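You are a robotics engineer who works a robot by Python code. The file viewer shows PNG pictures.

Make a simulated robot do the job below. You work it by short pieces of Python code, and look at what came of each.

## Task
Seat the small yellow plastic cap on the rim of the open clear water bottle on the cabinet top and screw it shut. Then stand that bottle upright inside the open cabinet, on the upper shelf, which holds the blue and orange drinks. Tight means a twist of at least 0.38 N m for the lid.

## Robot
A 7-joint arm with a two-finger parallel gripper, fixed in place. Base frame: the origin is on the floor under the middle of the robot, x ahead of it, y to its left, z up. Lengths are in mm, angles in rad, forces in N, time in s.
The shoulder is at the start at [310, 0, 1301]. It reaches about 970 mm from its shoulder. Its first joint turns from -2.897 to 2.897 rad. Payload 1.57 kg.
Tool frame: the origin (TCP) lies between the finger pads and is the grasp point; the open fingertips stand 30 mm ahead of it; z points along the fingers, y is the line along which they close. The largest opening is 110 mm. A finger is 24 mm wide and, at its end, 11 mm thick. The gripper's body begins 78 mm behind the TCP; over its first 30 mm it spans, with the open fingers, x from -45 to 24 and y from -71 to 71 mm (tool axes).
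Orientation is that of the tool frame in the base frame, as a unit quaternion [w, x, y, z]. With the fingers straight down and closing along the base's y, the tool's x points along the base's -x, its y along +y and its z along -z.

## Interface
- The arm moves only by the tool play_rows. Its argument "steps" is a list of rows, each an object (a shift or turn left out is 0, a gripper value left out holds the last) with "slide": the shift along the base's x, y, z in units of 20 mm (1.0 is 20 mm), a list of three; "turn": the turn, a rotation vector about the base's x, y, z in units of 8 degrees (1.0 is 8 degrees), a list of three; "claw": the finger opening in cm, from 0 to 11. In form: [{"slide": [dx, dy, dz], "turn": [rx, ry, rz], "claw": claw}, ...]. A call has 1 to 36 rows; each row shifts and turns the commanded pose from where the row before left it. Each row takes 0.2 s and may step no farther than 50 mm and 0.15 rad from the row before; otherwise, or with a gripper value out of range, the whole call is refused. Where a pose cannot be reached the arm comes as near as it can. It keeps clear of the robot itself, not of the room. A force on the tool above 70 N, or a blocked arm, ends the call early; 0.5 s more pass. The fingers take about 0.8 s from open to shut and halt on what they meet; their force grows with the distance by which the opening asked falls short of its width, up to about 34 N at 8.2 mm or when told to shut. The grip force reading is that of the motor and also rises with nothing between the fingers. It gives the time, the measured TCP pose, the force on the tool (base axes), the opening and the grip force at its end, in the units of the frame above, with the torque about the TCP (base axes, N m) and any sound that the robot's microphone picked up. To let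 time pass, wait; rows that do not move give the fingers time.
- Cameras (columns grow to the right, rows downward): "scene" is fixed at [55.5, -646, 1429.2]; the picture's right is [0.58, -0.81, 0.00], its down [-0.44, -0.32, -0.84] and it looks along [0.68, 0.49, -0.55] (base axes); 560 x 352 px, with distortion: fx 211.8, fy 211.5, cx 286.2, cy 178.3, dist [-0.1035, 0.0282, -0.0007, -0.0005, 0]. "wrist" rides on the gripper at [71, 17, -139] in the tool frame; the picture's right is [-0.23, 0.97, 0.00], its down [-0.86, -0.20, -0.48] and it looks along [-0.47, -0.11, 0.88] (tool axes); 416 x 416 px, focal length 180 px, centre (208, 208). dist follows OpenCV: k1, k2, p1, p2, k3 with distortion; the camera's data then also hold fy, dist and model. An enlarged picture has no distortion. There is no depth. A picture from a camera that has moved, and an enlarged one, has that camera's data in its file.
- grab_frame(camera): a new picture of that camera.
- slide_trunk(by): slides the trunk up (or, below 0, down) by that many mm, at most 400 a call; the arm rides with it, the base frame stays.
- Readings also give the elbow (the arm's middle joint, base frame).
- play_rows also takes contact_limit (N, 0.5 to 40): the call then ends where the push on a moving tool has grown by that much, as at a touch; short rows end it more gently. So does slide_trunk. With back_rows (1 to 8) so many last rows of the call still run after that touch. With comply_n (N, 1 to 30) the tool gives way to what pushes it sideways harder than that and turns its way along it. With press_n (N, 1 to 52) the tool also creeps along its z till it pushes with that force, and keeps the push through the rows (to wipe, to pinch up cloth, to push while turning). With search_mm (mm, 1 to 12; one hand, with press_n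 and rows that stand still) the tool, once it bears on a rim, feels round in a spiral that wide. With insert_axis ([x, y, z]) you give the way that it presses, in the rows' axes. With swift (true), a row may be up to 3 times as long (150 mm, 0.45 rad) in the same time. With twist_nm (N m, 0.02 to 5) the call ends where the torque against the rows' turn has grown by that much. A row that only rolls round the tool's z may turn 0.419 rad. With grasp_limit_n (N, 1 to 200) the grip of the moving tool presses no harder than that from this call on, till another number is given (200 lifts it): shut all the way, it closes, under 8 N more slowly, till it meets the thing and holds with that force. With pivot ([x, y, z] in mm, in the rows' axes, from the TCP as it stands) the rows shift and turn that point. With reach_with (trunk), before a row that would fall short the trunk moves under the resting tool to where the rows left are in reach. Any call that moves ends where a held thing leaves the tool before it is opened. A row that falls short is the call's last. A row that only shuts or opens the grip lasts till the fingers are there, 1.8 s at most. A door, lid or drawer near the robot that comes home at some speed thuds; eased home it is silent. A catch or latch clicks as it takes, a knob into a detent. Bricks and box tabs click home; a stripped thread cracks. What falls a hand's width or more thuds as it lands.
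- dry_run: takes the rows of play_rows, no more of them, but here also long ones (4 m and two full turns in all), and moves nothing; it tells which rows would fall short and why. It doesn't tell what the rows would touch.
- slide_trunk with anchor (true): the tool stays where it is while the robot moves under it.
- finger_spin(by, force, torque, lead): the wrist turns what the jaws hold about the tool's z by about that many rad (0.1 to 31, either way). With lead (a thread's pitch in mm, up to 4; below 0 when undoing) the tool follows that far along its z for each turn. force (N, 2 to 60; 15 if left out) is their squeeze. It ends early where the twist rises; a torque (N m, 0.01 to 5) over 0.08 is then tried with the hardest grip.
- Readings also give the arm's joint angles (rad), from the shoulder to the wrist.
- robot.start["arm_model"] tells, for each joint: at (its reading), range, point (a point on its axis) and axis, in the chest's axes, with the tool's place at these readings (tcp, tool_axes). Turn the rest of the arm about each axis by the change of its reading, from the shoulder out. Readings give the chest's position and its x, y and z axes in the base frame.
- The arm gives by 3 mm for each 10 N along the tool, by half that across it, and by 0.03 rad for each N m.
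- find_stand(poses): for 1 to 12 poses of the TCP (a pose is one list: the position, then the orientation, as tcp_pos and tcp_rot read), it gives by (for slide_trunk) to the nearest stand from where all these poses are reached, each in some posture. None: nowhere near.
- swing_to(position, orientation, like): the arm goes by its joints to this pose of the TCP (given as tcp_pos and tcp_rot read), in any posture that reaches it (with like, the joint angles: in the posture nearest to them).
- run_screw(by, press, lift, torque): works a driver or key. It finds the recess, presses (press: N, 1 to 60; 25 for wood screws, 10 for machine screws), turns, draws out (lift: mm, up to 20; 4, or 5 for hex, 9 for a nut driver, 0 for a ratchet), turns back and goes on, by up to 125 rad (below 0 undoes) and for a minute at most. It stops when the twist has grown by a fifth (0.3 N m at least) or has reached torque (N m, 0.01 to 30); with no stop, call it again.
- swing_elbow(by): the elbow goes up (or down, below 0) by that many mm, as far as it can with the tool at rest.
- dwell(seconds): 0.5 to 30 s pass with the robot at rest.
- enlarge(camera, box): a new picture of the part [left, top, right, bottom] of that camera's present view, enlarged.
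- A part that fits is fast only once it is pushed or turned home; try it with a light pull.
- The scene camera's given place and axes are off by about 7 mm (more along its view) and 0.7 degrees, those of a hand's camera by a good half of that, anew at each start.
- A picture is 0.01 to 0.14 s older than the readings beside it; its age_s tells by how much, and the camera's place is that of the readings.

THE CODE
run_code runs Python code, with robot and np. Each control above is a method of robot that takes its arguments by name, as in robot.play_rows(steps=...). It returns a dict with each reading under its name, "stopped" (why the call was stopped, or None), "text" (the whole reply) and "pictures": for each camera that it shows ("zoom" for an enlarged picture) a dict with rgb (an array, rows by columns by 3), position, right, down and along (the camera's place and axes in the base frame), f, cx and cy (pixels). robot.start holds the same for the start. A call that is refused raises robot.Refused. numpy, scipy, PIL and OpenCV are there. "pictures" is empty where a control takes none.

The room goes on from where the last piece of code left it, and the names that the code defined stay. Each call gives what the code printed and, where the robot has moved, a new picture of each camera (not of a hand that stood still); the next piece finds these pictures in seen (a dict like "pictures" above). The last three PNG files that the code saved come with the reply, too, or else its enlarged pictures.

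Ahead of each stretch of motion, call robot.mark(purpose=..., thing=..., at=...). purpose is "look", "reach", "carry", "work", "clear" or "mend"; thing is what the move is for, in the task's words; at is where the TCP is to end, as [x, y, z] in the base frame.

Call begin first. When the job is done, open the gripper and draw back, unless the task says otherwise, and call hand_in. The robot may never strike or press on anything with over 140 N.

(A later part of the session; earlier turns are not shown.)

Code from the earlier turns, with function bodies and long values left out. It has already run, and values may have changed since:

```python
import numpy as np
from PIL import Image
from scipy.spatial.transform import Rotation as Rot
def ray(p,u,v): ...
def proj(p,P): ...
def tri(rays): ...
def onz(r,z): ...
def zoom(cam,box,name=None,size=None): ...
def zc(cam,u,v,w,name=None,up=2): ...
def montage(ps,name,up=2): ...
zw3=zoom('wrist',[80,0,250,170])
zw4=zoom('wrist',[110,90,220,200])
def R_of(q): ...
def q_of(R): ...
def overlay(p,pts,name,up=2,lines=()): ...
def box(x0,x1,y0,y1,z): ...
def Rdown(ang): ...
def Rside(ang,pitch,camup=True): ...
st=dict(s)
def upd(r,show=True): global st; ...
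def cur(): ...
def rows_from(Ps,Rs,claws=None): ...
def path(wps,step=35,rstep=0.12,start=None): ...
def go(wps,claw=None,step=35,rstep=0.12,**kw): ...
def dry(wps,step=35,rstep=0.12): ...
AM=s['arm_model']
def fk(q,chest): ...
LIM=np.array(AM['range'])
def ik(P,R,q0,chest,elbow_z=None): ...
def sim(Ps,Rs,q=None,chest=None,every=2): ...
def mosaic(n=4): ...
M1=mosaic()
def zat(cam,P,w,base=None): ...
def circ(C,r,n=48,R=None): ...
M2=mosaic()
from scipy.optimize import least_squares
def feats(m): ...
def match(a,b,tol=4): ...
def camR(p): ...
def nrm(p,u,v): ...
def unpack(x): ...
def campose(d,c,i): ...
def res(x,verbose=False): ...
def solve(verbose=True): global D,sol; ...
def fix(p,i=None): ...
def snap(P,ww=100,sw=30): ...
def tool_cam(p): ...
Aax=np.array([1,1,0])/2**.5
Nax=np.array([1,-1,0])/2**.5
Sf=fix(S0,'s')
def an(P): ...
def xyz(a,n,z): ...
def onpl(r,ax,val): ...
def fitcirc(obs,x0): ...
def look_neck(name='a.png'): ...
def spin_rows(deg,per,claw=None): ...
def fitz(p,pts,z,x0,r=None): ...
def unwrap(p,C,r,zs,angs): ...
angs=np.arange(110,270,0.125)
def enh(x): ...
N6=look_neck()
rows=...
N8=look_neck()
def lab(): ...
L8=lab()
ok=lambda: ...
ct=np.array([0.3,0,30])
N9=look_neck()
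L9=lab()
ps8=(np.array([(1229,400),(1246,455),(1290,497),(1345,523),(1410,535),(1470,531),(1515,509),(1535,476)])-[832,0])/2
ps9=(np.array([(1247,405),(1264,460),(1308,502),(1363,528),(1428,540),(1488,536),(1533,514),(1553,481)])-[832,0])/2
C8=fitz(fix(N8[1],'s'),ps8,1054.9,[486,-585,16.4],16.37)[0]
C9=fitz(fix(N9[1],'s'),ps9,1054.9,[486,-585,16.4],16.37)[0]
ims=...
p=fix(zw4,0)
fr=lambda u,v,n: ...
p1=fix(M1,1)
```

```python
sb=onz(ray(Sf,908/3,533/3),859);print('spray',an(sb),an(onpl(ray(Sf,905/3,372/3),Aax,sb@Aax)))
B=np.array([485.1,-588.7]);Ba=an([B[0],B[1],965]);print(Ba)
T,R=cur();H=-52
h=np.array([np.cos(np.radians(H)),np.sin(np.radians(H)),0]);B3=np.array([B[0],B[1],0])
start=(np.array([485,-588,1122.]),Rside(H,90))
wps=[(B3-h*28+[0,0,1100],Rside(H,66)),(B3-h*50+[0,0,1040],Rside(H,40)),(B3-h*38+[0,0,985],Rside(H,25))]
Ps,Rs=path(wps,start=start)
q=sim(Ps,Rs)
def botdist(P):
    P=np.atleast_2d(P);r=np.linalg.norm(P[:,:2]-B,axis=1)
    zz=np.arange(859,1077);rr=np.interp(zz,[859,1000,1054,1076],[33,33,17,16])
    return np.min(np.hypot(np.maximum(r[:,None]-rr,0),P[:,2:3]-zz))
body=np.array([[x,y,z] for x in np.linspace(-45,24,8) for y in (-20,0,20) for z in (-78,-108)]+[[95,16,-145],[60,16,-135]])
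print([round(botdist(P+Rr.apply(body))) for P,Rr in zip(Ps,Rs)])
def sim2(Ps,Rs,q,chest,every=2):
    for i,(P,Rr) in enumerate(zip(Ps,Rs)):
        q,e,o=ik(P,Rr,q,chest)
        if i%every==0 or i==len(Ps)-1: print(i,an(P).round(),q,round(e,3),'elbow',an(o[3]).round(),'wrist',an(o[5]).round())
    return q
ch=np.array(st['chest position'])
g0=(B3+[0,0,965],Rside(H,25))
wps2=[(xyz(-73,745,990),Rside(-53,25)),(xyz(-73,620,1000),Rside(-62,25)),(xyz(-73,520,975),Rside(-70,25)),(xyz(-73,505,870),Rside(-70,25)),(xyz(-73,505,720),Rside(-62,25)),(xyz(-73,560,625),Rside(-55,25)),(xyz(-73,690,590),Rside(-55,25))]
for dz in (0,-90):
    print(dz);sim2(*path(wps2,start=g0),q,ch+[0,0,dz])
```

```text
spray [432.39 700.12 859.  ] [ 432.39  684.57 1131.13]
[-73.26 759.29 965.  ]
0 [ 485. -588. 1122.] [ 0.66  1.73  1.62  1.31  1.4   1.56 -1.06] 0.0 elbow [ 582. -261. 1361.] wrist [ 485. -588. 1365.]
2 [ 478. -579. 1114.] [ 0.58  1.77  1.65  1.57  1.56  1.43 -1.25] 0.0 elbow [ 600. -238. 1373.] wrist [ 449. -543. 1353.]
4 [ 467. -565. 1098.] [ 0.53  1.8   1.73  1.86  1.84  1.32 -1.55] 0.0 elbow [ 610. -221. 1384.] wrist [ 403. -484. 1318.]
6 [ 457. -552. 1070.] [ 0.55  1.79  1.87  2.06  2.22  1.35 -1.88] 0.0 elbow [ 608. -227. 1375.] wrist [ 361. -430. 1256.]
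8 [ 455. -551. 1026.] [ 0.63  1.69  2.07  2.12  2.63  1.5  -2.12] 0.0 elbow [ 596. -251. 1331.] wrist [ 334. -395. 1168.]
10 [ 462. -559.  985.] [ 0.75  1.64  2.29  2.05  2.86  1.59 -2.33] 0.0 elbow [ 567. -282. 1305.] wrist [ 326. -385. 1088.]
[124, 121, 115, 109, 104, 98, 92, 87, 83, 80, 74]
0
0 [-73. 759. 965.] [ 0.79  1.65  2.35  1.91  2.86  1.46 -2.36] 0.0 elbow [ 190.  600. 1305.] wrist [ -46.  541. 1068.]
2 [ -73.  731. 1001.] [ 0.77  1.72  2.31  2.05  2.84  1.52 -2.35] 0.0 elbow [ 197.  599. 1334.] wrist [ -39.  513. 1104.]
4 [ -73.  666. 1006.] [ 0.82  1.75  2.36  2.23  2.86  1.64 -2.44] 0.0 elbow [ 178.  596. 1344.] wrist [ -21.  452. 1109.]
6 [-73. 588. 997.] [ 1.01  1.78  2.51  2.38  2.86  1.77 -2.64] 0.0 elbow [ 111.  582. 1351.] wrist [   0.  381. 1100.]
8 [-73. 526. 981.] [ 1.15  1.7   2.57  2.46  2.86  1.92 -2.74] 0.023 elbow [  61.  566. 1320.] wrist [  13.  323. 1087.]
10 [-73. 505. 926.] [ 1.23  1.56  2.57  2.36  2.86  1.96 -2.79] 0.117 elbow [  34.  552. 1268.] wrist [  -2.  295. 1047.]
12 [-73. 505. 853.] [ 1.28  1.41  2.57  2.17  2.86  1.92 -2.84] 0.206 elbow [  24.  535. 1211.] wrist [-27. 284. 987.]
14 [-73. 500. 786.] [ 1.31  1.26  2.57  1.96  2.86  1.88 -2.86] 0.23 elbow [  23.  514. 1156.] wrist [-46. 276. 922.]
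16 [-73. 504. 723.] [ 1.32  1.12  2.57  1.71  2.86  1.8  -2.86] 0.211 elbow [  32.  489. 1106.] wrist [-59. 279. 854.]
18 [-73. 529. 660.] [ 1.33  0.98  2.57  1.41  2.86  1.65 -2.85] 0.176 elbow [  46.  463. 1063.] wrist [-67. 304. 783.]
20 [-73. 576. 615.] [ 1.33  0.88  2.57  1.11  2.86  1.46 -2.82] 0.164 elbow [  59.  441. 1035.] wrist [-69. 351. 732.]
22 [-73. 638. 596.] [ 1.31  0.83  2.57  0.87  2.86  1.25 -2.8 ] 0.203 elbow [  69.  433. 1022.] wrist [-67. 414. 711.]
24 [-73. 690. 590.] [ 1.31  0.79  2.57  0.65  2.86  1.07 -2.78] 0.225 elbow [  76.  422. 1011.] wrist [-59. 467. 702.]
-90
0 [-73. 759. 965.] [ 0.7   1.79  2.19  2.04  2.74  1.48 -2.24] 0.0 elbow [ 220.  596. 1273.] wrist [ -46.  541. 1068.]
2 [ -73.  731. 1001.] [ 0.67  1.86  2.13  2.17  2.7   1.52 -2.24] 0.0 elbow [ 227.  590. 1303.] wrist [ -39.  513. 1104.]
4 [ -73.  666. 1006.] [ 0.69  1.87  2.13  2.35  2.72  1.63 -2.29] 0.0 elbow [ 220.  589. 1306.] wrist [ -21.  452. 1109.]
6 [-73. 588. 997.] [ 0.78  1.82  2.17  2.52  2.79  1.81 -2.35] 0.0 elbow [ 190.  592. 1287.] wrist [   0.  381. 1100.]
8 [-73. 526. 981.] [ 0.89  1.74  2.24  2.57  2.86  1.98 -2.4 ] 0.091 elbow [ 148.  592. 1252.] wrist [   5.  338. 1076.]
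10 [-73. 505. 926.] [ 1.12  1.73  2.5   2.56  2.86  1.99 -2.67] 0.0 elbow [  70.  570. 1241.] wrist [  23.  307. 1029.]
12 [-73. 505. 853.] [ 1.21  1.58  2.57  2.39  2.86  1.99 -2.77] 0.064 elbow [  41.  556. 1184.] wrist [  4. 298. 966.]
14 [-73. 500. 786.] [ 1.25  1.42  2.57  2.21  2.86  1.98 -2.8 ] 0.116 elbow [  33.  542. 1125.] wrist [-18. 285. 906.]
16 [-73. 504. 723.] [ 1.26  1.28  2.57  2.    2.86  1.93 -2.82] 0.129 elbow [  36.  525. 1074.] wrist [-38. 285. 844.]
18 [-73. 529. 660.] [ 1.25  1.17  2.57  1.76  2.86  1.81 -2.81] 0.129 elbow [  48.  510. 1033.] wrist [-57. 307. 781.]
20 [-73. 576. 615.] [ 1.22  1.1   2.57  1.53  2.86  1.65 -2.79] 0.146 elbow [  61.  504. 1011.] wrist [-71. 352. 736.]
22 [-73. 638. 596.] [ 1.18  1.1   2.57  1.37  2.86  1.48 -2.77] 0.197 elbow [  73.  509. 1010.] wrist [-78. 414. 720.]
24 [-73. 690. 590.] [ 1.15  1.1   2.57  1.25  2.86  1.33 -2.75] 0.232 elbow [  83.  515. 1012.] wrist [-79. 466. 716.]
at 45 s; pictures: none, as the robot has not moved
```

```python
def ik3(P,R,q0,chest,j3):
    q=np.array(q0,float);q[2]=j3;idx=[0,1,3,4,5,6]
    for it in range(40):
        p,r,o,a=fk(q,chest)
        e=np.r_[(P-p)/300,(R*r.inv()).as_rotvec()]
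        if np.linalg.norm(e)<1e-3:break
        J=np.array([np.r_[np.cross(a[i],p-o[i])/300,a[i]] for i in idx]).T
        dq=J.T@np.linalg.solve(J@J.T+1e-4*np.eye(6),e);q[idx]+=dq*min(1,0.4/np.abs(dq).max())
    return q,np.linalg.norm(e),o
def marg(q): return np.min(np.minimum(q-LIM[:,0],LIM[:,1]-q))
qs=np.array([0.5,1.2,1.6,1.9,2.4,1.6,-1.8])
for pitch in (25,10):
  for nm,P,hs,dzs in (('grasp',(-73,759,965),(-52,-75),(0,)),('edge',(-73,510,975),(-60,-80,-100),(0,)),('mid',(-73,510,750),(-60,-80),(0,-150)),('in',(-73,690,585),(-45,-60,-75),(-150,-300))):
    for hd_ in hs:
      for dz in dzs:
        out=[]
        for j3 in (0.8,1.2,1.6,2.0,2.4):
            q_,e,o=ik3(xyz(*P),Rside(hd_,pitch),qs,ch+[0,0,dz],j3)
            out.append('%.1f:%s j5 %.2f j6 %.2f e(%d,%d)'%(j3,'OK' if e<2e-3 and marg(q_)>0 else '--',q_[4],q_[5],an(o[3])[1],o[3][2]))
        print(pitch,nm,hd_,dz,' | '.join(out))
```

```text
25 grasp -52 0 0.8:-- j5 3.68 j6 1.19 e(333,937) | 1.2:-- j5 3.63 j6 1.27 e(373,951) | 1.6:-- j5 3.47 j6 1.43 e(464,1016) | 2.0:-- j5 3.13 j6 1.54 e(575,1177) | 2.4:OK j5 2.83 j6 1.44 e(598,1319)
25 grasp -75 0 0.8:-- j5 3.11 j6 0.97 e(311,930) | 1.2:-- j5 3.13 j6 0.96 e(335,938) | 1.6:-- j5 3.18 j6 0.97 e(411,991) | 2.0:-- j5 3.26 j6 1.03 e(543,1162) | 2.4:-- j5 3.26 j6 1.10 e(597,1317)
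25 edge -60 0 0.8:-- j5 4.03 j6 1.10 e(92,939) | 1.2:-- j5 4.21 j6 0.67 e(93,943) | 1.6:-- j5 4.29 j6 1.64 e(379,955) | 2.0:-- j5 4.12 j6 1.83 e(483,1026) | 2.4:-- j5 2.80 j6 2.11 e(571,1255)
25 edge -80 0 0.8:-- j5 3.09 j6 0.90 e(2,1003) | 1.2:-- j5 4.38 j6 0.55 e(106,939) | 1.6:-- j5 4.33 j6 1.20 e(363,947) | 2.0:-- j5 4.08 j6 2.04 e(444,1000) | 2.4:-- j5 3.45 j6 1.78 e(579,1184)
25 edge -100 0 0.8:OK j5 2.63 j6 1.41 e(58,1002) | 1.2:-- j5 2.08 j6 1.99 e(162,983) | 1.6:-- j5 1.94 j6 1.06 e(334,945) | 2.0:-- j5 3.12 j6 0.44 e(379,1021) | 2.4:-- j5 3.60 j6 1.13 e(538,1184)
25 mid -60 0 0.8:-- j5 4.56 j6 0.28 e(90,940) | 1.2:-- j5 4.39 j6 0.88 e(56,973) | 1.6:-- j5 4.45 j6 1.09 e(313,931) | 2.0:-- j5 4.41 j6 1.26 e(385,959) | 2.4:-- j5 3.56 j6 1.84 e(416,979)
25 mid -60 -150 0.8:-- j5 4.03 j6 0.70 e(24,822) | 1.2:-- j5 4.32 j6 1.23 e(41,820) | 1.6:-- j5 4.39 j6 1.44 e(344,791) | 2.0:-- j5 4.19 j6 1.57 e(421,830) | 2.4:-- j5 3.19 j6 2.08 e(559,992)
25 mid -80 0 0.8:-- j5 1.84 j6 0.36 e(66,1049) | 1.2:-- j5 7.38 j6 -0.08 e(55,1010) | 1.6:-- j5 4.56 j6 0.68 e(321,933) | 2.0:-- j5 4.27 j6 1.61 e(340,941) | 2.4:-- j5 4.01 j6 1.35 e(358,966)
25 mid -80 -150 0.8:-- j5 2.48 j6 0.62 e(4,851) | 1.2:-- j5 4.47 j6 0.59 e(15,879) | 1.6:-- j5 4.45 j6 1.02 e(339,788) | 2.0:-- j5 4.29 j6 1.98 e(399,818) | 2.4:-- j5 3.79 j6 1.40 e(357,830)
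25 in -45 -150 0.8:-- j5 4.22 j6 0.91 e(264,772) | 1.2:-- j5 4.18 j6 0.96 e(278,774) | 1.6:-- j5 4.02 j6 1.13 e(331,785) | 2.0:-- j5 3.59 j6 1.43 e(455,851) | 2.4:-- j5 3.07 j6 1.52 e(531,946)
25 in -45 -300 0.8:-- j5 4.00 j6 1.15 e(259,622) | 1.2:-- j5 3.98 j6 1.18 e(272,623) | 1.6:-- j5 3.86 j6 1.36 e(339,639) | 2.0:-- j5 3.37 j6 1.71 e(521,771) | 2.4:OK j5 2.83 j6 1.69 e(585,927)
25 in -60 -150 0.8:-- j5 4.05 j6 0.50 e(219,769) | 1.2:-- j5 3.64 j6 0.23 e(171,793) | 1.6:-- j5 4.15 j6 0.58 e(355,794) | 2.0:-- j5 3.88 j6 1.00 e(382,812) | 2.4:-- j5 3.42 j6 1.35 e(531,932)
25 in -60 -300 0.8:-- j5 3.69 j6 0.84 e(215,619) | 1.2:-- j5 3.66 j6 0.77 e(187,625) | 1.6:-- j5 3.79 j6 0.85 e(345,642) | 2.0:-- j5 3.56 j6 1.35 e(460,724) | 2.4:-- j5 3.16 j6 1.54 e(590,913)
25 in -75 -150 0.8:-- j5 3.02 j6 0.31 e(202,770) | 1.2:-- j5 2.32 j6 0.40 e(203,775) | 1.6:-- j5 4.42 j6 0.38 e(233,772) | 2.0:-- j5 3.85 j6 0.49 e(361,809) | 2.4:-- j5 3.71 j6 1.06 e(520,925)
25 in -75 -300 0.8:-- j5 3.14 j6 0.75 e(199,620) | 1.2:-- j5 2.95 j6 0.78 e(188,628) | 1.6:-- j5 3.45 j6 0.64 e(235,622) | 2.0:-- j5 3.48 j6 0.93 e(392,691) | 2.4:-- j5 3.43 j6 1.26 e(582,905)
10 grasp -52 0 0.8:-- j5 4.02 j6 0.85 e(289,926) | 1.2:-- j5 4.01 j6 0.93 e(313,930) | 1.6:-- j5 3.92 j6 1.17 e(392,964) | 2.0:-- j5 3.58 j6 1.56 e(539,1104) | 2.4:-- j5 3.13 j6 1.69 e(595,1251)
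10 grasp -75 0 0.8:-- j5 3.07 j6 0.54 e(261,921) | 1.2:-- j5 3.11 j6 0.54 e(266,921) | 1.6:-- j5 3.35 j6 0.56 e(308,933) | 2.0:-- j5 3.73 j6 0.93 e(487,1078) | 2.4:-- j5 3.60 j6 1.29 e(589,1244)
10 edge -60 0 0.8:-- j5 4.33 j6 0.50 e(8,981) | 1.2:-- j5 4.53 j6 0.67 e(135,928) | 1.6:-- j5 4.45 j6 1.38 e(149,933) | 2.0:-- j5 4.26 j6 2.12 e(356,945) | 2.4:-- j5 3.39 j6 2.33 e(558,1147)
10 edge -80 0 0.8:-- j5 1.87 j6 0.95 e(-10,1050) | 1.2:-- j5 4.74 j6 0.63 e(16,995) | 1.6:-- j5 4.49 j6 1.14 e(373,951) | 2.0:-- j5 4.51 j6 1.22 e(474,1031) | 2.4:-- j5 4.17 j6 1.23 e(507,1082)
10 edge -100 0 0.8:-- j5 2.08 j6 1.37 e(140,1103) | 1.2:-- j5 1.73 j6 1.44 e(160,952) | 1.6:-- j5 4.66 j6 0.53 e(216,924) | 2.0:-- j5 4.66 j6 0.51 e(467,1092) | 2.4:-- j5 4.35 j6 0.85 e(342,1026)
10 mid -60 0 0.8:-- j5 5.23 j6 0.18 e(61,954) | 1.2:-- j5 4.85 j6 0.33 e(162,924) | 1.6:-- j5 4.62 j6 1.22 e(328,939) | 2.0:-- j5 4.58 j6 1.38 e(405,968) | 2.4:-- j5 3.71 j6 2.03 e(406,968)
10 mid -60 -150 0.8:-- j5 1.65 j6 -0.53 e(-25,871) | 1.2:-- j5 4.48 j6 1.08 e(42,816) | 1.6:-- j5 4.54 j6 1.49 e(360,800) | 2.0:-- j5 4.54 j6 1.54 e(436,837) | 2.4:-- j5 3.94 j6 1.97 e(466,863)
10 mid -80 0 0.8:-- j5 1.76 j6 0.66 e(78,954) | 1.2:-- j5 4.50 j6 0.63 e(88,951) | 1.6:-- j5 4.63 j6 0.72 e(344,940) | 2.0:-- j5 4.37 j6 1.73 e(350,942) | 2.4:-- j5 4.31 j6 1.33 e(336,952)
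10 mid -80 -150 0.8:-- j5 1.79 j6 0.80 e(15,851) | 1.2:-- j5 4.63 j6 0.71 e(34,829) | 1.6:-- j5 4.57 j6 0.99 e(362,797) | 2.0:-- j5 4.44 j6 2.08 e(416,824) | 2.4:-- j5 4.13 j6 1.97 e(469,876)
10 in -45 -150 0.8:-- j5 4.66 j6 0.95 e(275,775) | 1.2:-- j5 4.56 j6 1.03 e(294,777) | 1.6:-- j5 5.29 j6 0.59 e(205,786) | 2.0:-- j5 3.85 j6 1.50 e(433,836) | 2.4:-- j5 3.25 j6 1.66 e(492,903)
10 in -45 -300 0.8:-- j5 4.40 j6 0.93 e(233,619) | 1.2:-- j5 4.42 j6 0.90 e(227,620) | 1.6:-- j5 4.31 j6 1.09 e(226,621) | 2.0:-- j5 3.82 j6 1.67 e(471,716) | 2.4:-- j5 3.12 j6 1.90 e(566,863)
10 in -60 -150 0.8:-- j5 5.02 j6 0.46 e(224,769) | 1.2:-- j5 5.27 j6 0.35 e(205,772) | 1.6:-- j5 4.73 j6 0.55 e(220,776) | 2.0:-- j5 4.76 j6 0.62 e(260,771) | 2.4:-- j5 3.70 j6 1.47 e(496,889)
10 in -60 -300 0.8:-- j5 4.11 j6 0.45 e(179,622) | 1.2:-- j5 4.48 j6 0.17 e(139,663) | 1.6:-- j5 4.35 j6 0.48 e(321,633) | 2.0:-- j5 4.10 j6 1.03 e(287,627) | 2.4:-- j5 3.52 j6 1.68 e(566,843)
10 in -75 -150 0.8:OK j5 0.58 j6 0.16 e(205,770) | 1.2:-- j5 4.59 j6 -0.27 e(230,770) | 1.6:-- j5 5.44 j6 0.15 e(249,770) | 2.0:-- j5 4.46 j6 0.68 e(286,778) | 2.4:-- j5 4.08 j6 1.16 e(483,881)
10 in -75 -300 0.8:OK j5 2.73 j6 0.35 e(162,626) | 1.2:-- j5 1.82 j6 0.71 e(176,642) | 1.6:-- j5 4.65 j6 0.16 e(351,647) | 2.0:-- j5 4.22 j6 0.83 e(294,635) | 2.4:-- j5 3.82 j6 1.33 e(547,831)
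at 45 s; pictures: none, as the robot has not moved
```

```python
PTS=np.array(AM['point'],float);AX=np.array(AM['axis'],float);AX/=np.linalg.norm(AX,axis=1)[:,None];AT=np.array(AM['at']);TCP0=np.array(AM['tcp']);TA=np.array(AM['tool_axes']).T
KX=[np.array([[0,-a[2],a[1]],[a[2],0,-a[0]],[-a[1],a[0],0]]) for a in AX];KX2=[k@k for k in KX];I3=np.eye(3)
def fkm(q,chest):
    Rc=I3;tc=np.zeros(3);o=np.zeros((7,3));a=np.zeros((7,3));d=q-AT
    for i in range(7):
        o[i]=Rc@PTS[i]+tc;a[i]=Rc@AX[i];Ri=I3+np.sin(d[i])*KX[i]+(1-np.cos(d[i]))*KX2[i]
        tc=Rc@(PTS[i]-Ri@PTS[i])+tc;Rc=Rc@Ri
    return Rc@TCP0+tc+chest,Rc@TA,o+chest,a
def swiv(o):
    u=o[5]-o[1];u/=np.linalg.norm(u);up=np.array([0,0,1.])-u*u[2];up/=np.linalg.norm(up);lf=np.cross(up,u);e=o[3]-o[1]
    return np.arctan2(e@lf,e@up)  # 0 elbow up, 90 deg to the left
def iks(P,R,q0,chest,sw):
    Rm=R.as_matrix()
    def f(q):
        p,r,o,a=fkm(q,chest);return np.r_[(p-P)/300,(r-Rm).ravel()*.7,swiv(o)-np.radians(sw)]
    so=least_squares(f,q0,method='lm');q=so.x;return q,np.linalg.norm(so.fun),fkm(q,chest)[2]
qn=np.array(st['joint angles']);print('now',np.degrees(swiv(fkm(qn,ch)[2])))
qf=np.array([0.55,1.3,2.0,1.9,0.1,-1.4,1.0])
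for pitch in (25,12):
  for nm,P,hs,dzs in (('grasp',(-73,759,965),(-52,-75),(0,)),('edge',(-73,510,975),(-60,-80),(0,)),('mid',(-73,510,750),(-60,-75),(0,-100)),('in',(-73,690,585),(-45,-60),(-150,))):
    for hd_ in hs:
      for dz in dzs:
        out=[]
        for sw in (50,75,100,125):
            q_,e,o=iks(xyz(*P),Rside(hd_,pitch),qf,ch+[0,0,dz],sw)
            out.append('%d:%s m%.2f j3 %.2f j5 %.2f j6 %.2f e(%d,%d,%d)'%(sw,'OK' if e<3e-3 and marg(q_)>0 else '--',marg(q_),q_[2],q_[4],q_[5],*an(o[3])))
        print(pitch,nm,hd_,dz,' | '.join(out))
print('fan base',an(onz(ray(fix(M1,1),330,910),865)),an(onz(ray(fix(M1,1),60,708),865)))
montage([zoom('scene',[420,260,560,352])],'a.png',2)
montage([zoom('wrist',[260,0,416,156]),zoom('wrist',[200,130,416,346])],'b.png',2)
```

```text
now 82.17256484226627
25 grasp -52 0 50:OK m0.16 j3 2.40 j5 -0.31 j6 -1.44 e(174,597,1320) | 75:OK m0.44 j3 2.13 j5 -0.12 j6 -1.52 e(248,592,1230) | 100:OK m0.48 j3 1.89 j5 0.09 j6 -1.53 e(288,551,1128) | 125:OK m0.55 j3 1.66 j5 0.29 j6 -1.46 e(287,482,1033)
25 grasp -75 0 50:OK m0.15 j3 2.42 j5 0.12 j6 -1.10 e(262,597,1321) | 75:OK m0.42 j3 2.15 j5 0.12 j6 -1.06 e(336,574,1229) | 100:OK m0.58 j3 1.92 j5 0.11 j6 -1.01 e(369,522,1126) | 125:OK m0.58 j3 1.72 j5 0.07 j6 -0.98 e(354,450,1030)
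25 edge -60 0 50:OK m0.01 j3 2.53 j5 -0.53 j6 -2.00 e(17,543,1310) | 75:-- m-0.14 j3 2.33 j5 -0.20 j6 -2.15 e(115,577,1219) | 100:-- m-0.15 j3 2.20 j5 0.19 j6 -2.15 e(205,553,1117) | 125:OK m0.00 j3 2.15 j5 0.52 j6 -2.00 e(269,475,1023)
25 edge -80 0 50:-- m-0.04 j3 2.61 j5 0.07 j6 -1.88 e(118,587,1290) | 75:OK m0.06 j3 2.43 j5 0.27 j6 -1.81 e(232,588,1207) | 100:OK m0.06 j3 2.33 j5 0.42 j6 -1.66 e(323,534,1113) | 125:OK m0.06 j3 2.32 j5 0.50 j6 -1.47 e(373,434,1026)
25 mid -60 0 50:-- m-0.17 j3 2.73 j5 -0.31 j6 -1.82 e(14,493,1129) | 75:-- m-0.01 j3 2.57 j5 0.04 j6 -1.87 e(112,513,1082) | 100:OK m0.10 j3 2.46 j5 0.38 j6 -1.79 e(205,486,1029) | 125:OK m0.14 j3 2.43 j5 0.68 j6 -1.61 e(275,418,980)
25 mid -60 -100 50:-- m-0.11 j3 2.68 j5 -0.39 j6 -1.93 e(9,524,1105) | 75:-- m-0.01 j3 2.50 j5 -0.04 j6 -2.01 e(113,549,1041) | 100:OK m0.05 j3 2.39 j5 0.33 j6 -1.96 e(212,521,968) | 125:OK m0.20 j3 2.36 j5 0.62 j6 -1.77 e(286,445,901)
25 mid -75 0 50:-- m-0.22 j3 2.78 j5 0.11 j6 -1.77 e(81,525,1119) | 75:-- m-0.08 j3 2.65 j5 0.41 j6 -1.67 e(187,526,1077) | 100:-- m-0.00 j3 2.57 j5 0.65 j6 -1.49 e(279,480,1029) | 125:OK m0.00 j3 2.57 j5 0.83 j6 -1.24 e(341,395,985)
25 mid -75 -100 50:-- m-0.16 j3 2.73 j5 0.05 j6 -1.88 e(79,557,1092) | 75:-- m-0.02 j3 2.58 j5 0.34 j6 -1.80 e(194,561,1033) | 100:OK m0.07 j3 2.50 j5 0.56 j6 -1.62 e(293,511,968) | 125:OK m0.07 j3 2.50 j5 0.71 j6 -1.39 e(358,418,907)
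25 in -45 -150 50:-- m-0.02 j3 2.59 j5 -0.30 j6 -1.48 e(85,534,982) | 75:OK m0.23 j3 2.34 j5 0.00 j6 -1.53 e(156,526,933) | 100:OK m0.46 j3 2.11 j5 0.31 j6 -1.48 e(209,485,877) | 125:OK m0.65 j3 1.89 j5 0.59 j6 -1.35 e(233,420,826)
25 in -60 -150 50:-- m-0.06 j3 2.62 j5 0.04 j6 -1.40 e(138,551,981) | 75:OK m0.17 j3 2.40 j5 0.28 j6 -1.35 e(215,531,932) | 100:OK m0.37 j3 2.20 j5 0.51 j6 -1.23 e(267,478,876) | 125:OK m0.53 j3 2.04 j5 0.69 j6 -1.05 e(287,403,824)
12 grasp -52 0 50:OK m0.10 j3 2.47 j5 -0.12 j6 -1.66 e(159,595,1278) | 75:OK m0.36 j3 2.20 j5 0.15 j6 -1.65 e(237,585,1196) | 100:OK m0.46 j3 1.98 j5 0.40 j6 -1.55 e(284,538,1103) | 125:OK m0.64 j3 1.77 j5 0.61 j6 -1.37 e(291,463,1017)
12 grasp -75 0 50:OK m0.08 j3 2.49 j5 0.38 j6 -1.31 e(257,598,1278) | 75:OK m0.33 j3 2.23 j5 0.48 j6 -1.16 e(334,566,1195) | 100:OK m0.54 j3 2.03 j5 0.52 j6 -0.97 e(372,505,1101) | 125:OK m0.64 j3 1.84 j5 0.47 j6 -0.79 e(361,426,1014)
12 edge -60 0 50:-- m-0.23 j3 2.62 j5 -0.47 j6 -2.23 e(-6,525,1261) | 75:-- m-0.32 j3 2.44 j5 0.02 j6 -2.33 e(97,561,1184) | 100:-- m-0.21 j3 2.32 j5 0.50 j6 -2.22 e(197,540,1096) | 125:OK m0.05 j3 2.29 j5 0.83 j6 -1.96 e(274,465,1015)
12 edge -80 0 50:-- m-0.14 j3 2.70 j5 0.29 j6 -2.11 e(105,578,1238) | 75:OK m0.01 j3 2.56 j5 0.59 j6 -1.93 e(225,577,1170) | 100:OK m0.09 j3 2.48 j5 0.77 j6 -1.66 e(326,520,1094) | 125:OK m0.08 j3 2.49 j5 0.86 j6 -1.35 e(387,419,1023)
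12 mid -60 0 50:-- m-0.19 j3 2.76 j5 -0.30 j6 -1.99 e(9,458,1089) | 75:-- m-0.04 j3 2.60 j5 0.14 j6 -2.01 e(98,482,1051) | 100:OK m0.07 j3 2.50 j5 0.56 j6 -1.90 e(187,462,1008) | 125:OK m0.10 j3 2.46 j5 0.90 j6 -1.68 e(257,403,969)
12 mid -60 -100 50:-- m-0.16 j3 2.72 j5 -0.36 j6 -2.13 e(-3,497,1063) | 75:-- m-0.17 j3 2.56 j5 0.11 j6 -2.17 e(98,526,1009) | 100:-- m-0.04 j3 2.46 j5 0.55 j6 -2.05 e(198,504,948) | 125:OK m0.13 j3 2.44 j5 0.87 j6 -1.80 e(277,434,892)
12 mid -75 0 50:-- m-0.25 j3 2.82 j5 0.20 j6 -1.95 e(76,496,1080) | 75:-- m-0.13 j3 2.69 j5 0.57 j6 -1.82 e(175,500,1046) | 100:-- m-0.05 j3 2.62 j5 0.88 j6 -1.59 e(265,460,1009) | 125:-- m-0.06 j3 2.62 j5 1.13 j6 -1.30 e(327,383,974)
12 mid -75 -100 50:-- m-0.22 j3 2.78 j5 0.18 j6 -2.08 e(69,536,1048) | 75:-- m-0.09 j3 2.66 j5 0.55 j6 -1.94 e(183,542,1001) | 100:-- m-0.02 j3 2.58 j5 0.83 j6 -1.69 e(284,497,948) | 125:-- m-0.03 j3 2.59 j5 1.02 j6 -1.38 e(354,409,899)
12 in -45 -150 50:-- m-0.04 j3 2.60 j5 -0.20 j6 -1.64 e(74,501,938) | 75:OK m0.22 j3 2.35 j5 0.17 j6 -1.64 e(137,494,900) | 100:OK m0.45 j3 2.11 j5 0.53 j6 -1.55 e(186,459,856) | 125:OK m0.62 j3 1.87 j5 0.86 j6 -1.39 e(211,402,816)
12 in -60 -150 50:-- m-0.08 j3 2.65 j5 0.17 j6 -1.57 e(129,523,939) | 75:OK m0.14 j3 2.42 j5 0.49 j6 -1.47 e(199,505,899) | 100:OK m0.34 j3 2.22 j5 0.78 j6 -1.31 e(249,457,854) | 125:OK m0.51 j3 2.05 j5 1.05 j6 -1.08 e(270,389,813)
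fan base [-372.98  808.24  865.  ] [-480.42  687.04  865.  ]
at 45 s; pictures: a.png, b.png
```

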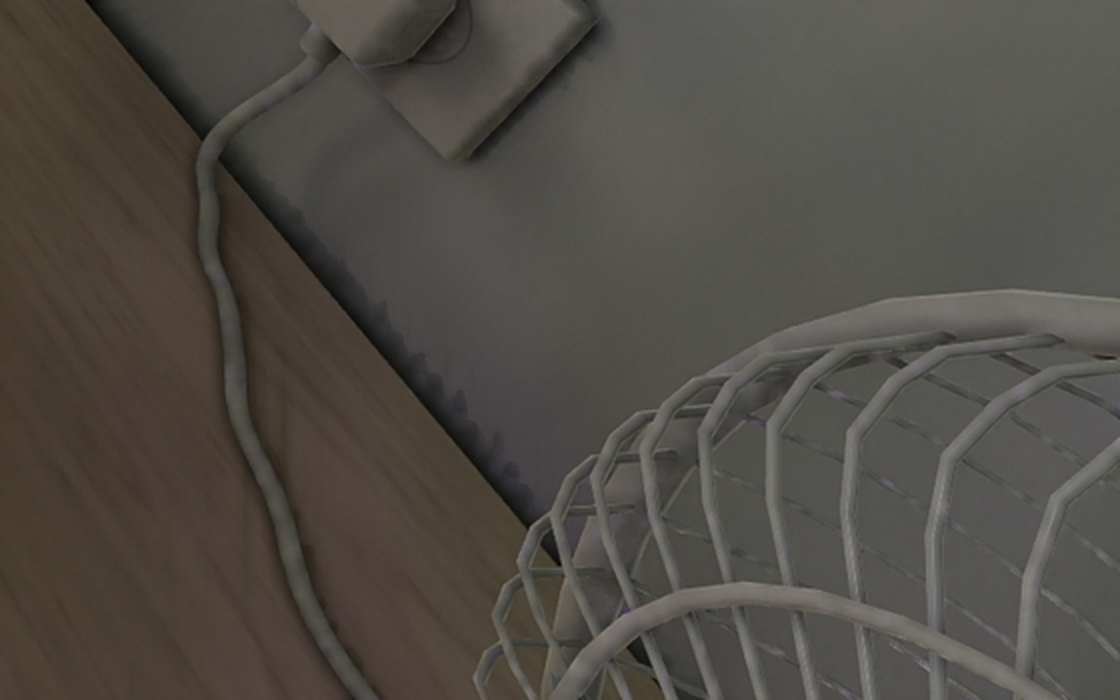

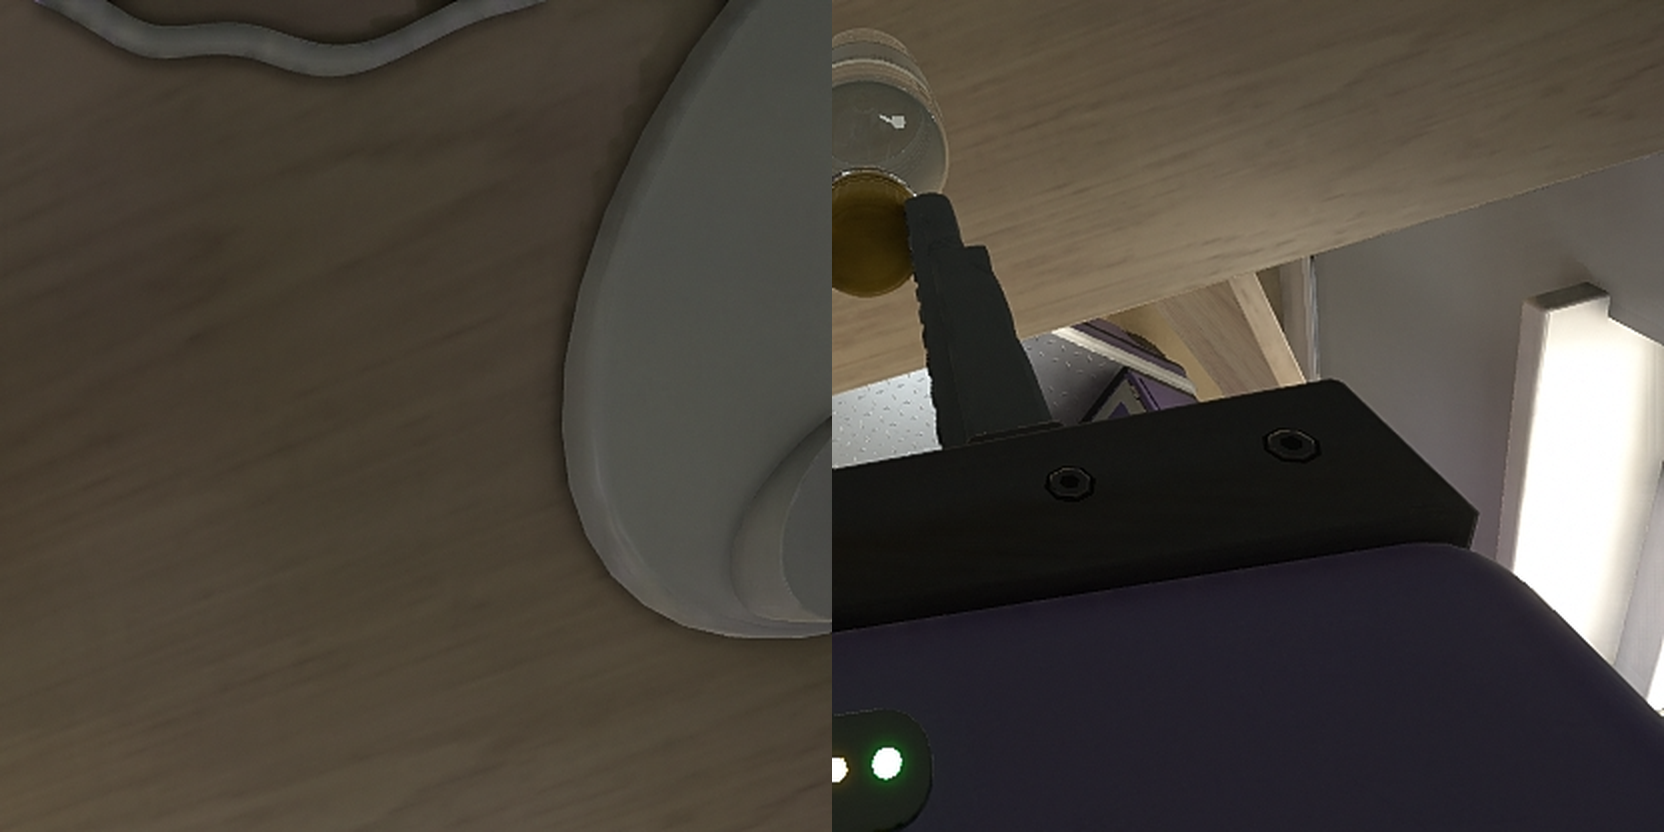

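```python
PIT=30;H=-62
h=np.array([np.cos(np.radians(H)),np.sin(np.radians(H)),0]);Rg=Rside(H,PIT)
Pg=B3+[0,0,963];Ppre=Pg-Rg.apply([0,0,125])
qc,e,o=iks(Ppre,Rg,qf,ch,120);print('pre',an(Ppre),qc,marg(qc),an(o[3]))
qa,e,o=iks(np.array([485,-588,1135.]),Rdown(-51.4),qn,ch,82);print(qa)
def trace(q0,q1,n=10):
    p0=fkm(q0,ch)[0];p1=fkm(q1,ch)[0]
    for t in np.linspace(0,1,n+1):
        q_=q0+(q1-q0)*t;p,r_,o,a=fkm(q_,ch);u=(p1-p0);tt=np.clip((p-p0)@u/(u@u),0,1)
        print('%.1f'%t,'tcp',an(p).round(),'dev',round(np.linalg.norm(p-p0-tt*u)),'wrist',an(o[5]).round(),'elbow',an(o[3]).round(),'bottle',round(botdist(p+r_[:,2]*30)))
trace(qa,qc)
qb=qa+(qc-qa)*np.array([.6,.3,.6,.7,.3,.3,.3])
p,r_,o,a=fkm(qb,ch);print('qb',qb,an(p),an(r_[:,2]),an(r_[:,0]),np.degrees(swiv(o)),np.degrees((Rot.from_matrix(r_)*Rdown(-51.4).inv()).magnitude()))
trace(qa,qb,5);trace(qb,qc)
```

```text
pre [ -41.61  655.77 1025.5 ] [ 0.21  0.92  1.8   2.36  0.09 -1.64  1.89] 0.20237537370689163 [ 348.49  487.58 1063.32]
[ 0.66  1.75  1.61  1.3   1.39  1.58 -1.07]
0.0 tcp [ -73.  759. 1135.] dev 0 wrist [ -73.  759. 1378.] elbow [ 226.  595. 1369.] bottle 29
0.1 tcp [-141.  721. 1096.] dev 78 wrist [ -64.  745. 1325.] elbow [ 243.  598. 1337.] bottle 71
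0.2 tcp [-201.  681. 1090.] dev 145 wrist [ -54.  725. 1278.] elbow [ 261.  598. 1304.] bottle 148
0.3 tcp [-245.  653. 1108.] dev 196 wrist [ -45.  699. 1237.] elbow [ 278.  595. 1272.] bottle 211
0.4 tcp [-268.  645. 1138.] dev 223 wrist [ -35.  668. 1203.] elbow [ 294.  588. 1240.] bottle 242
0.5 tcp [-268.  656. 1164.] dev 222 wrist [ -26.  635. 1176.] elbow [ 308.  578. 1208.] bottle 245
0.6 tcp [-246.  679. 1173.] dev 194 wrist [ -17.  599. 1156.] elbow [ 321.  565. 1177.] bottle 220
0.7 tcp [-207.  702. 1159.] dev 148 wrist [  -9.  562. 1144.] elbow [ 332.  549. 1146.] bottle 170
0.8 tcp [-157.  710. 1123.] dev 94 wrist [   0.  525. 1139.] elbow [ 340.  530. 1117.] bottle 101
0.9 tcp [-100.  696. 1074.] dev 45 wrist [  10.  489. 1140.] elbow [ 346.  510. 1090.] bottle 39
1.0 tcp [ -42.  656. 1026.] dev 0 wrist [  20.  455. 1147.] elbow [ 348.  488. 1063.] bottle 50
qb [ 0.39  1.5   1.72  2.05  1.    0.61 -0.18] [-187.13  481.33 1103.93] [-0.73 -0.44 -0.52] [-0.67  0.6   0.44] 88.07898583069472 79.12630034280913
0.0 tcp [ -73.  759. 1135.] dev 0 wrist [ -73.  759. 1378.] elbow [ 226.  595. 1369.] bottle 29
0.2 tcp [-106.  715. 1099.] dev 33 wrist [ -65.  734. 1338.] elbow [ 247.  597. 1349.] bottle 44
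0.4 tcp [-136.  660. 1077.] dev 50 wrist [ -55.  703. 1302.] elbow [ 268.  597. 1329.] bottle 104
0.6 tcp [-160.  600. 1071.] dev 49 wrist [ -42.  668. 1272.] elbow [ 289.  594. 1310.] bottle 169
0.8 tcp [-177.  539. 1080.] dev 32 wrist [ -27.  630. 1248.] elbow [ 309.  590. 1290.] bottle 237
1.0 tcp [-187.  481. 1104.] dev 0 wrist [  -9.  589. 1230.] elbow [ 329.  583. 1270.] bottle 302
0.0 tcp [-187.  481. 1104.] dev 0 wrist [  -9.  589. 1230.] elbow [ 329.  583. 1270.] bottle 302
0.1 tcp [-215.  484. 1138.] dev 44 wrist [  -5.  578. 1215.] elbow [ 334.  579. 1247.] bottle 320
0.2 tcp [-233.  502. 1169.] dev 82 wrist [  -0.  565. 1201.] elbow [ 339.  573. 1225.] bottle 322
0.3 tcp [-239.  531. 1192.] dev 114 wrist [   4.  553. 1188.] elbow [ 344.  566. 1203.] bottle 309
0.4 tcp [-233.  568. 1204.] dev 140 wrist [   7.  539. 1178.] elbow [ 347.  558. 1182.] bottle 283
0.5 tcp [-217.  606. 1200.] dev 155 wrist [  10.  525. 1169.] elbow [ 350.  549. 1160.] bottle 244
0.6 tcp [-192.  640. 1182.] dev 155 wrist [  12.  511. 1161.] elbow [ 351.  538. 1140.] bottle 195
0.7 tcp [-160.  665. 1152.] dev 137 wrist [  15.  497. 1156.] elbow [ 352.  527. 1120.] bottle 138
0.8 tcp [-124.  677. 1112.] dev 104 wrist [  17.  483. 1151.] elbow [ 352.  515. 1100.] bottle 80
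0.9 tcp [ -83.  674. 1068.] dev 57 wrist [  18.  468. 1148.] elbow [ 351.  501. 1081.] bottle 46
1.0 tcp [ -42.  656. 1026.] dev 0 wrist [  20.  455. 1147.] elbow [ 348.  488. 1063.] bottle 50
at 45 s; pictures: none, as the robot has not moved
```

```python
Ppre=Pg-Rg.apply([0,0,145])
qc,e,o=iks(Ppre,Rg,qf,ch,120);print('pre',an(Ppre),qc,marg(qc),an(o[3]))
qb=qa+(qc-qa)*np.array([.4,.15,.4,.42,.27,.27,.27])
p,r_,o,a=fkm(qb,ch);Rb=Rot.from_matrix(r_);Pb=p.copy();print(an(Pb),np.degrees(swiv(o)),np.degrees((Rb*Rdown(-51.4).inv()).magnitude()))
trace(qb,qc)
st0=(np.array([485,-588,1128.]),Rdown(-51.4))
Ps,Rs=path([(Pb,Rb)],start=st0,step=35,rstep=0.125)
tips=np.array([[x,y,30] for x in (-12,12) for y in (-58,-40,-23,-12,12,23,40,58)])
print([round(botdist(P+Rr.apply(np.vstack([tips,body])))) for P,Rr in zip(Ps,Rs)])
rows=[{'slide':[0,0,8/20],'turn':[0,0,0.9/8]},{'slide':[0,0,9/20]},{'slide':[0,0,11/20]},{'slide':[0,0,18/20]}]+rows_from(Ps,Rs,9.5)
print(len(rows),robot.dry_run(steps=rows)['text'])
```

```text
pre [ -36.54  639.2  1035.5 ] [ 0.21  0.92  1.8   2.42  0.09 -1.7   1.89] 0.14363936168051472 [ 349.03  488.77 1064.97]
[-209.81  608.79 1118.09] 82.95578737819434 67.02219391022244
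0.0 tcp [-210.  609. 1118.] dev 0 wrist [ -35.  666. 1277.] elbow [ 295.  593. 1319.] bottle 208
0.1 tcp [-238.  593. 1139.] dev 38 wrist [ -27.  648. 1249.] elbow [ 305.  591. 1292.] bottle 246
0.2 tcp [-253.  592. 1165.] dev 66 wrist [ -21.  628. 1224.] elbow [ 315.  586. 1265.] bottle 267
0.3 tcp [-257.  603. 1187.] dev 83 wrist [ -14.  606. 1203.] elbow [ 324.  580. 1238.] bottle 271
0.4 tcp [-247.  623. 1199.] dev 90 wrist [  -8.  583. 1186.] elbow [ 331.  572. 1211.] bottle 258
0.5 tcp [-227.  648. 1198.] dev 91 wrist [  -3.  559. 1172.] elbow [ 338.  562. 1185.] bottle 229
0.6 tcp [-198.  669. 1183.] dev 89 wrist [   3.  534. 1162.] elbow [ 343.  550. 1159.] bottle 186
0.7 tcp [-162.  683. 1154.] dev 87 wrist [   8.  509. 1156.] elbow [ 347.  537. 1134.] bottle 133
0.8 tcp [-122.  683. 1117.] dev 71 wrist [  13.  485. 1154.] elbow [ 349.  522. 1110.] bottle 77
0.9 tcp [ -80.  668. 1075.] dev 41 wrist [  19.  461. 1154.] elbow [ 350.  506. 1087.] bottle 51
1.0 tcp [ -37.  639. 1036.] dev 0 wrist [  25.  438. 1157.] elbow [ 349.  489. 1065.] bottle 70
[22, 21, 16, 8, 15, 40, 66, 94, 120, 142, 146]
14 every row is in reach
at 45 s; pictures: scene, wrist
```

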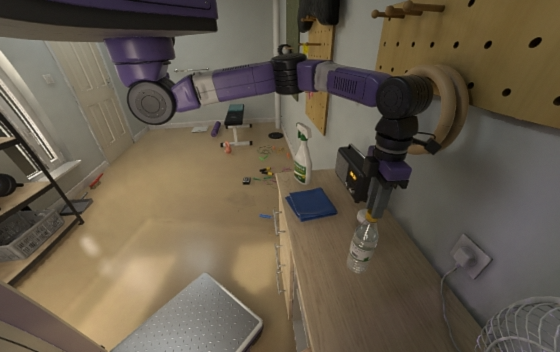

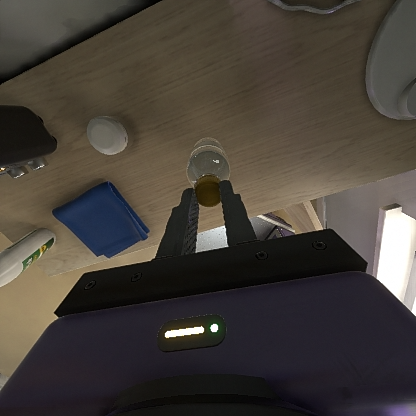

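```python
Pb=xyz(-200,610,1128)
st0=(np.array([485,-588,1133.]),Rdown(-51.4))
Ps,Rs=path([(Pb,Rb)],start=st0,step=35,rstep=0.125)
rr=rows_from(Ps,Rs)
for k,row in enumerate(rr):
    if k>=4: row['claw']=9.5
rows=[{'slide':[0,0,8/20],'turn':[0,0,0.9/8]},{'slide':[0,0,9/20]},{'slide':[0,0,12/20]},{'slide':[0,0,22/20]}]+rr
robot.mark(purpose='clear',thing='small yellow plastic cap',at=[float(x) for x in Pb])
r=upd(robot.play_rows(steps=rows))
b=zat('scene',[B[0],B[1],1065],30,Sf);c=zat('scene',[B[0],B[1],975],84,Sf)
overlay(fix(b,'s'),[],'a.png',2,[circ([B[0],B[1],1054.9],16.4),circ([B[0],B[1],1063],15.6),circ([B[0],B[1],1075],15)])
overlay(fix(c,'s'),[],'b.png',2,[circ([B[0],B[1],865],32.5)])
qn=np.array(st['joint angles']);ch=np.array(st['chest position']);trace(qn,qc)
```

```text
clock: 48.4
tcp_pos: [288.8, -571.4, 1127.4]
tcp_rot: [-0.403, -0.594, 0.689, 0.097]
force: [-0.3, -0.2, -0.9]
moment: [0.0, 0.01, 0.01]
width: 95.5
grasp_force: 0.0
joint angles: [0.471, 1.33, 1.388, 1.806, 1.389, 1.028, -0.449]
elbow: [625.0, -198.9, 1219.0]
joints allow a turn about the tool's z of: [3.316, -3.491]
trunk travel left (down, up): [-477.0, 133.0]
chest position: [310.5, -0.2, 1299.9]
chest axes: [[1.0, 0.0001, -0.0005], [-0.0001, 1.0, 0.0007], [0.0005, -0.0007, 1.0]]
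0.0 tcp [-200.  607. 1127.] dev 0 wrist [ -25.  662. 1286.] elbow [ 299.  585. 1217.] bottle 204
0.1 tcp [-231.  577. 1161.] dev 55 wrist [ -22.  645. 1263.] elbow [ 307.  579. 1200.] bottle 259
0.2 tcp [-249.  563. 1200.] dev 99 wrist [ -18.  625. 1241.] elbow [ 314.  572. 1184.] bottle 297
0.3 tcp [-253.  569. 1236.] dev 128 wrist [ -13.  605. 1222.] elbow [ 321.  564. 1168.] bottle 315
0.4 tcp [-245.  590. 1259.] dev 141 wrist [  -8.  583. 1205.] elbow [ 327.  555. 1152.] bottle 311
0.5 tcp [-227.  621. 1263.] dev 140 wrist [  -3.  560. 1190.] elbow [ 333.  546. 1136.] bottle 286
0.6 tcp [-201.  653. 1244.] dev 126 wrist [   2.  536. 1178.] elbow [ 338.  536. 1121.] bottle 240
0.7 tcp [-168.  676. 1205.] dev 110 wrist [   7.  512. 1169.] elbow [ 342.  526. 1106.] bottle 177
0.8 tcp [-129.  684. 1151.] dev 88 wrist [  13.  488. 1162.] elbow [ 345.  514. 1091.] bottle 104
0.9 tcp [ -85.  672. 1091.] dev 50 wrist [  20.  463. 1158.] elbow [ 348.  503. 1077.] bottle 50
1.0 tcp [ -35.  641. 1034.] dev 0 wrist [  26.  440. 1156.] elbow [ 350.  490. 1064.] bottle 68
at 48 s; pictures: scene, wrist, a.png, b.png
```

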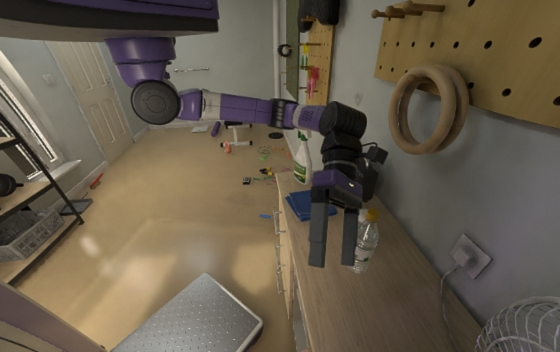

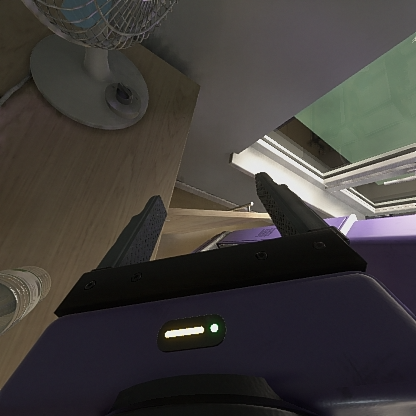

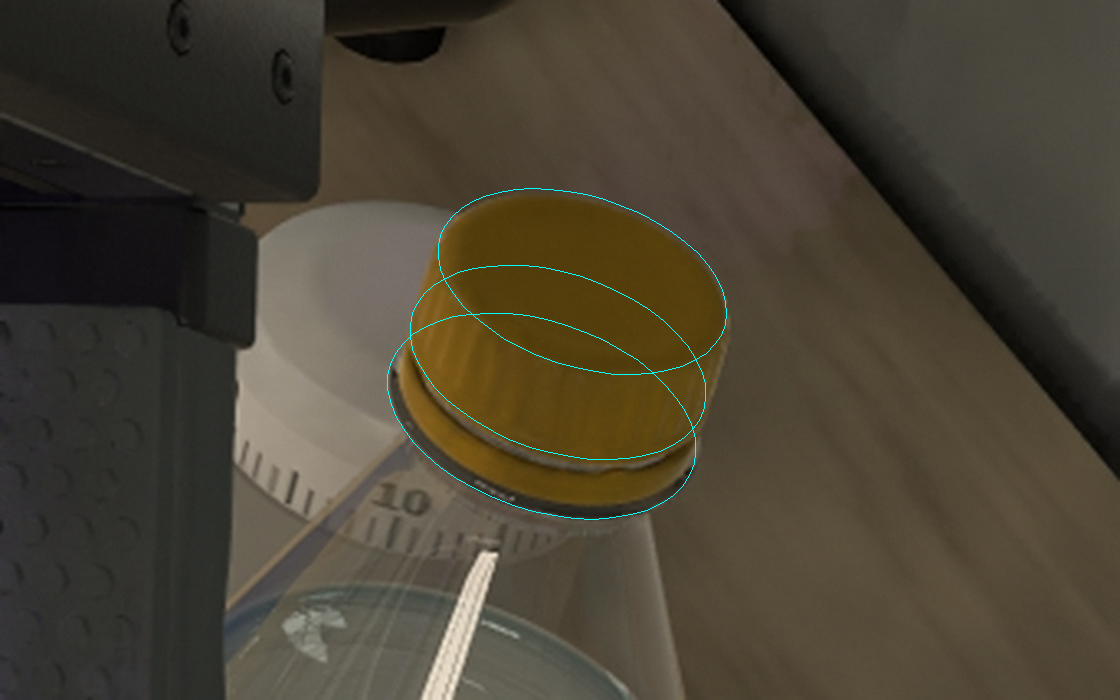

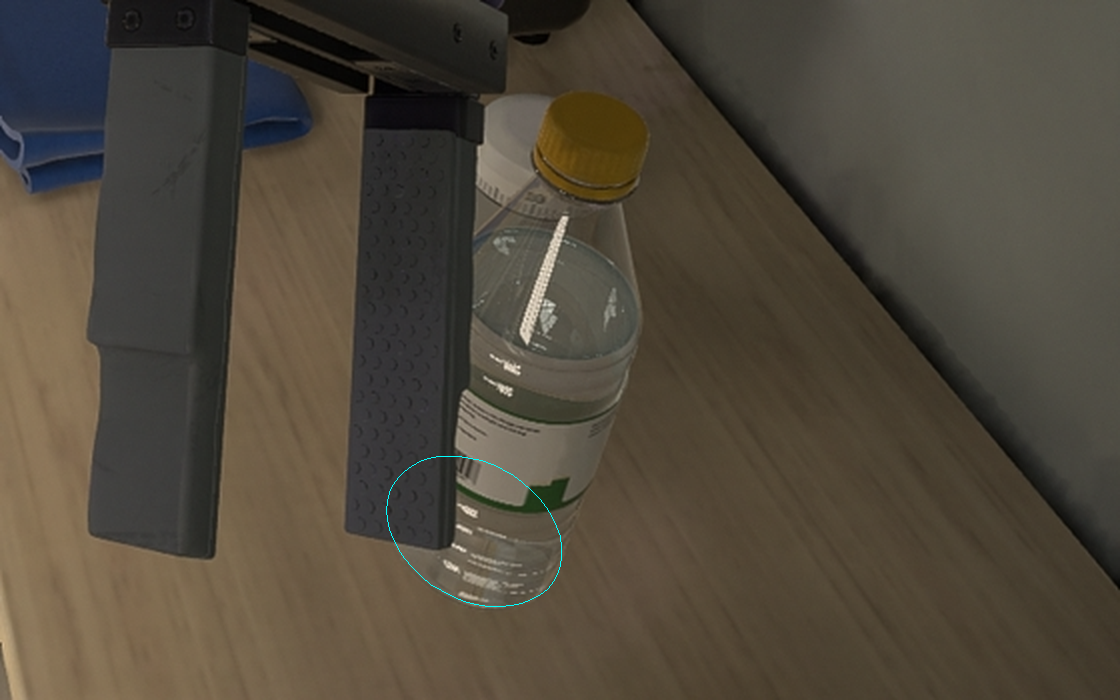

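```python
hand=np.array([[x,y,z] for x in (-12,12) for y in (-59,-48,48,59) for z in (30,0,-40)]+[[x,y,z] for x in (-45,24) for y in (-71,71) for z in (-78,-130)]+[[100,16,-150]])
dmin=[]
for t in np.linspace(0,1,21):
    p,r_,o,a=fkm(qn+(qc-qn)*t,ch);P=p+hand@r_.T
    dmin.append((round(botdist(P)),round(np.min(np.linalg.norm(P-xyz(-485,780,1160),axis=1)))))
print(dmin)
if min(d[0] for d in dmin)>30 and min(d[1] for d in dmin)>210:
    robot.mark(purpose='reach',thing='clear water bottle',at=[float(x) for x in Pg])
    r=upd(robot.swing_to(position=[float(x) for x in Ppre],orientation=q_of(Rg),like=[float(x) for x in qc]))
    M6=mosaic();overlay(fix(M6),[Pg],'a.png',1,[circ([B[0],B[1],z],32.5) for z in (865,963)])
```

```text
[(102, 315), (116, 296), (123, 281), (133, 270), (143, 262), (151, 259), (156, 257), (158, 258), (157, 258), (152, 259), (145, 263), (137, 271), (130, 283), (112, 299), (98, 297), (79, 299), (45, 309), (17, 329), (29, 354), (53, 386), (76, 425)]
at 48 s; pictures: none, as the robot has not moved
```

```python
for back,up in ((150,70),(150,40),(170,40),(170,60),(185,40)):
  for sw in (110,125):
    Pp=Pg-h*back+[0,0,up];q_,e,o=iks(Pp,Rg,qf,ch,sw);dm=[]
    for t in np.linspace(0,1,41):
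        p,r_,o2,a=fkm(qn+(q_-qn)*t,ch);P=p+hand@r_.T;u=Pp-cur()[0];tt=np.clip((p-cur()[0])@u/(u@u),0,1)
        dm.append((botdist(P),np.min(np.linalg.norm(P-xyz(-485,780,1160),axis=1)),-np.linalg.norm(p-cur()[0]-tt*u)))
    print(back,up,sw,q_,round(marg(q_),2),np.min(dm,0).round(),an(o[3]).round())
```

```text
150 70 110 [ 0.26  1.07  1.91  2.48  0.07 -1.78  1.69] 0.08 [  42.  261. -143.] [ 352.  521. 1106.]
150 70 125 [ 0.18  0.84  1.84  2.48  0.17 -1.75  1.95] 0.08 [  36.  261. -137.] [ 348.  469. 1040.]
150 40 110 [ 0.24  1.04  1.99  2.43  0.14 -1.72  1.67] 0.13 [  37.  255. -120.] [ 357.  511. 1094.]
150 40 125 [ 0.13  0.83  1.94  2.43  0.23 -1.67  1.92] 0.13 [  24.  257. -109.] [ 358.  455. 1032.]
170 40 110 [ 0.24  1.04  2.04  2.48  0.17 -1.77  1.65] 0.09 [  54.  259. -122.] [ 357.  510. 1093.]
170 40 125 [ 0.11  0.83  1.99  2.48  0.26 -1.71  1.9 ] 0.09 [  40.  261. -106.] [ 361.  452. 1031.]
170 60 110 [ 0.26  1.06  1.98  2.51  0.12 -1.81  1.66] 0.05 [  56.  264. -136.] [ 353.  517. 1100.]
170 60 125 [ 0.15  0.84  1.93  2.51  0.22 -1.76  1.92] 0.05 [  47.  263. -125.] [ 354.  461. 1036.]
185 40 110 [ 0.24  1.04  2.07  2.51  0.19 -1.81  1.63] 0.05 [  66.  263. -123.] [ 356.  510. 1092.]
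185 40 125 [ 0.11  0.83  2.04  2.51  0.29 -1.75  1.89] 0.05 [  52.  264. -106.] [ 362.  451. 1031.]
at 48 s; pictures: none, as the robot has not moved
```

```python
Ppre=Pg-h*170+[0,0,42];qc,e,o=iks(Ppre,Rg,qf,ch,117)
robot.mark(purpose='reach',thing='clear water bottle',at=[float(x) for x in Pg])
r=upd(robot.swing_to(position=[float(x) for x in Ppre],orientation=q_of(Rg),like=[float(x) for x in qc]))
M6=mosaic();overlay(fix(M6),[Pg],'a.png',1,[circ([B[0],B[1],z],32.5) for z in (865,963)])
overlay(zat('wrist',[B[0],B[1],1062],60),[],'b.png',2)
```

```text
clock: 53.0
tcp_pos: [405.9, -438.3, 1004.6]
tcp_rot: [0.259, 0.742, -0.444, 0.43]
force: [-0.3, 0.0, 0.2]
moment: [0.01, 0.0, -0.04]
width: 95.5
grasp_force: 0.1
joint angles: [0.19, 0.956, 2.016, 2.484, 0.213, -1.756, 1.745]
elbow: [599.1, -91.1, 1067.2]
trunk travel left (down, up): [-477.0, 133.0]
chest position: [310.5, 0.3, 1299.6]
chest axes: [[1.0, 0.0, -0.0005], [0.0, 1.0, 0.0003], [0.0005, -0.0003, 1.0]]
at 53 s; pictures: scene, wrist, a.png, b.png
```

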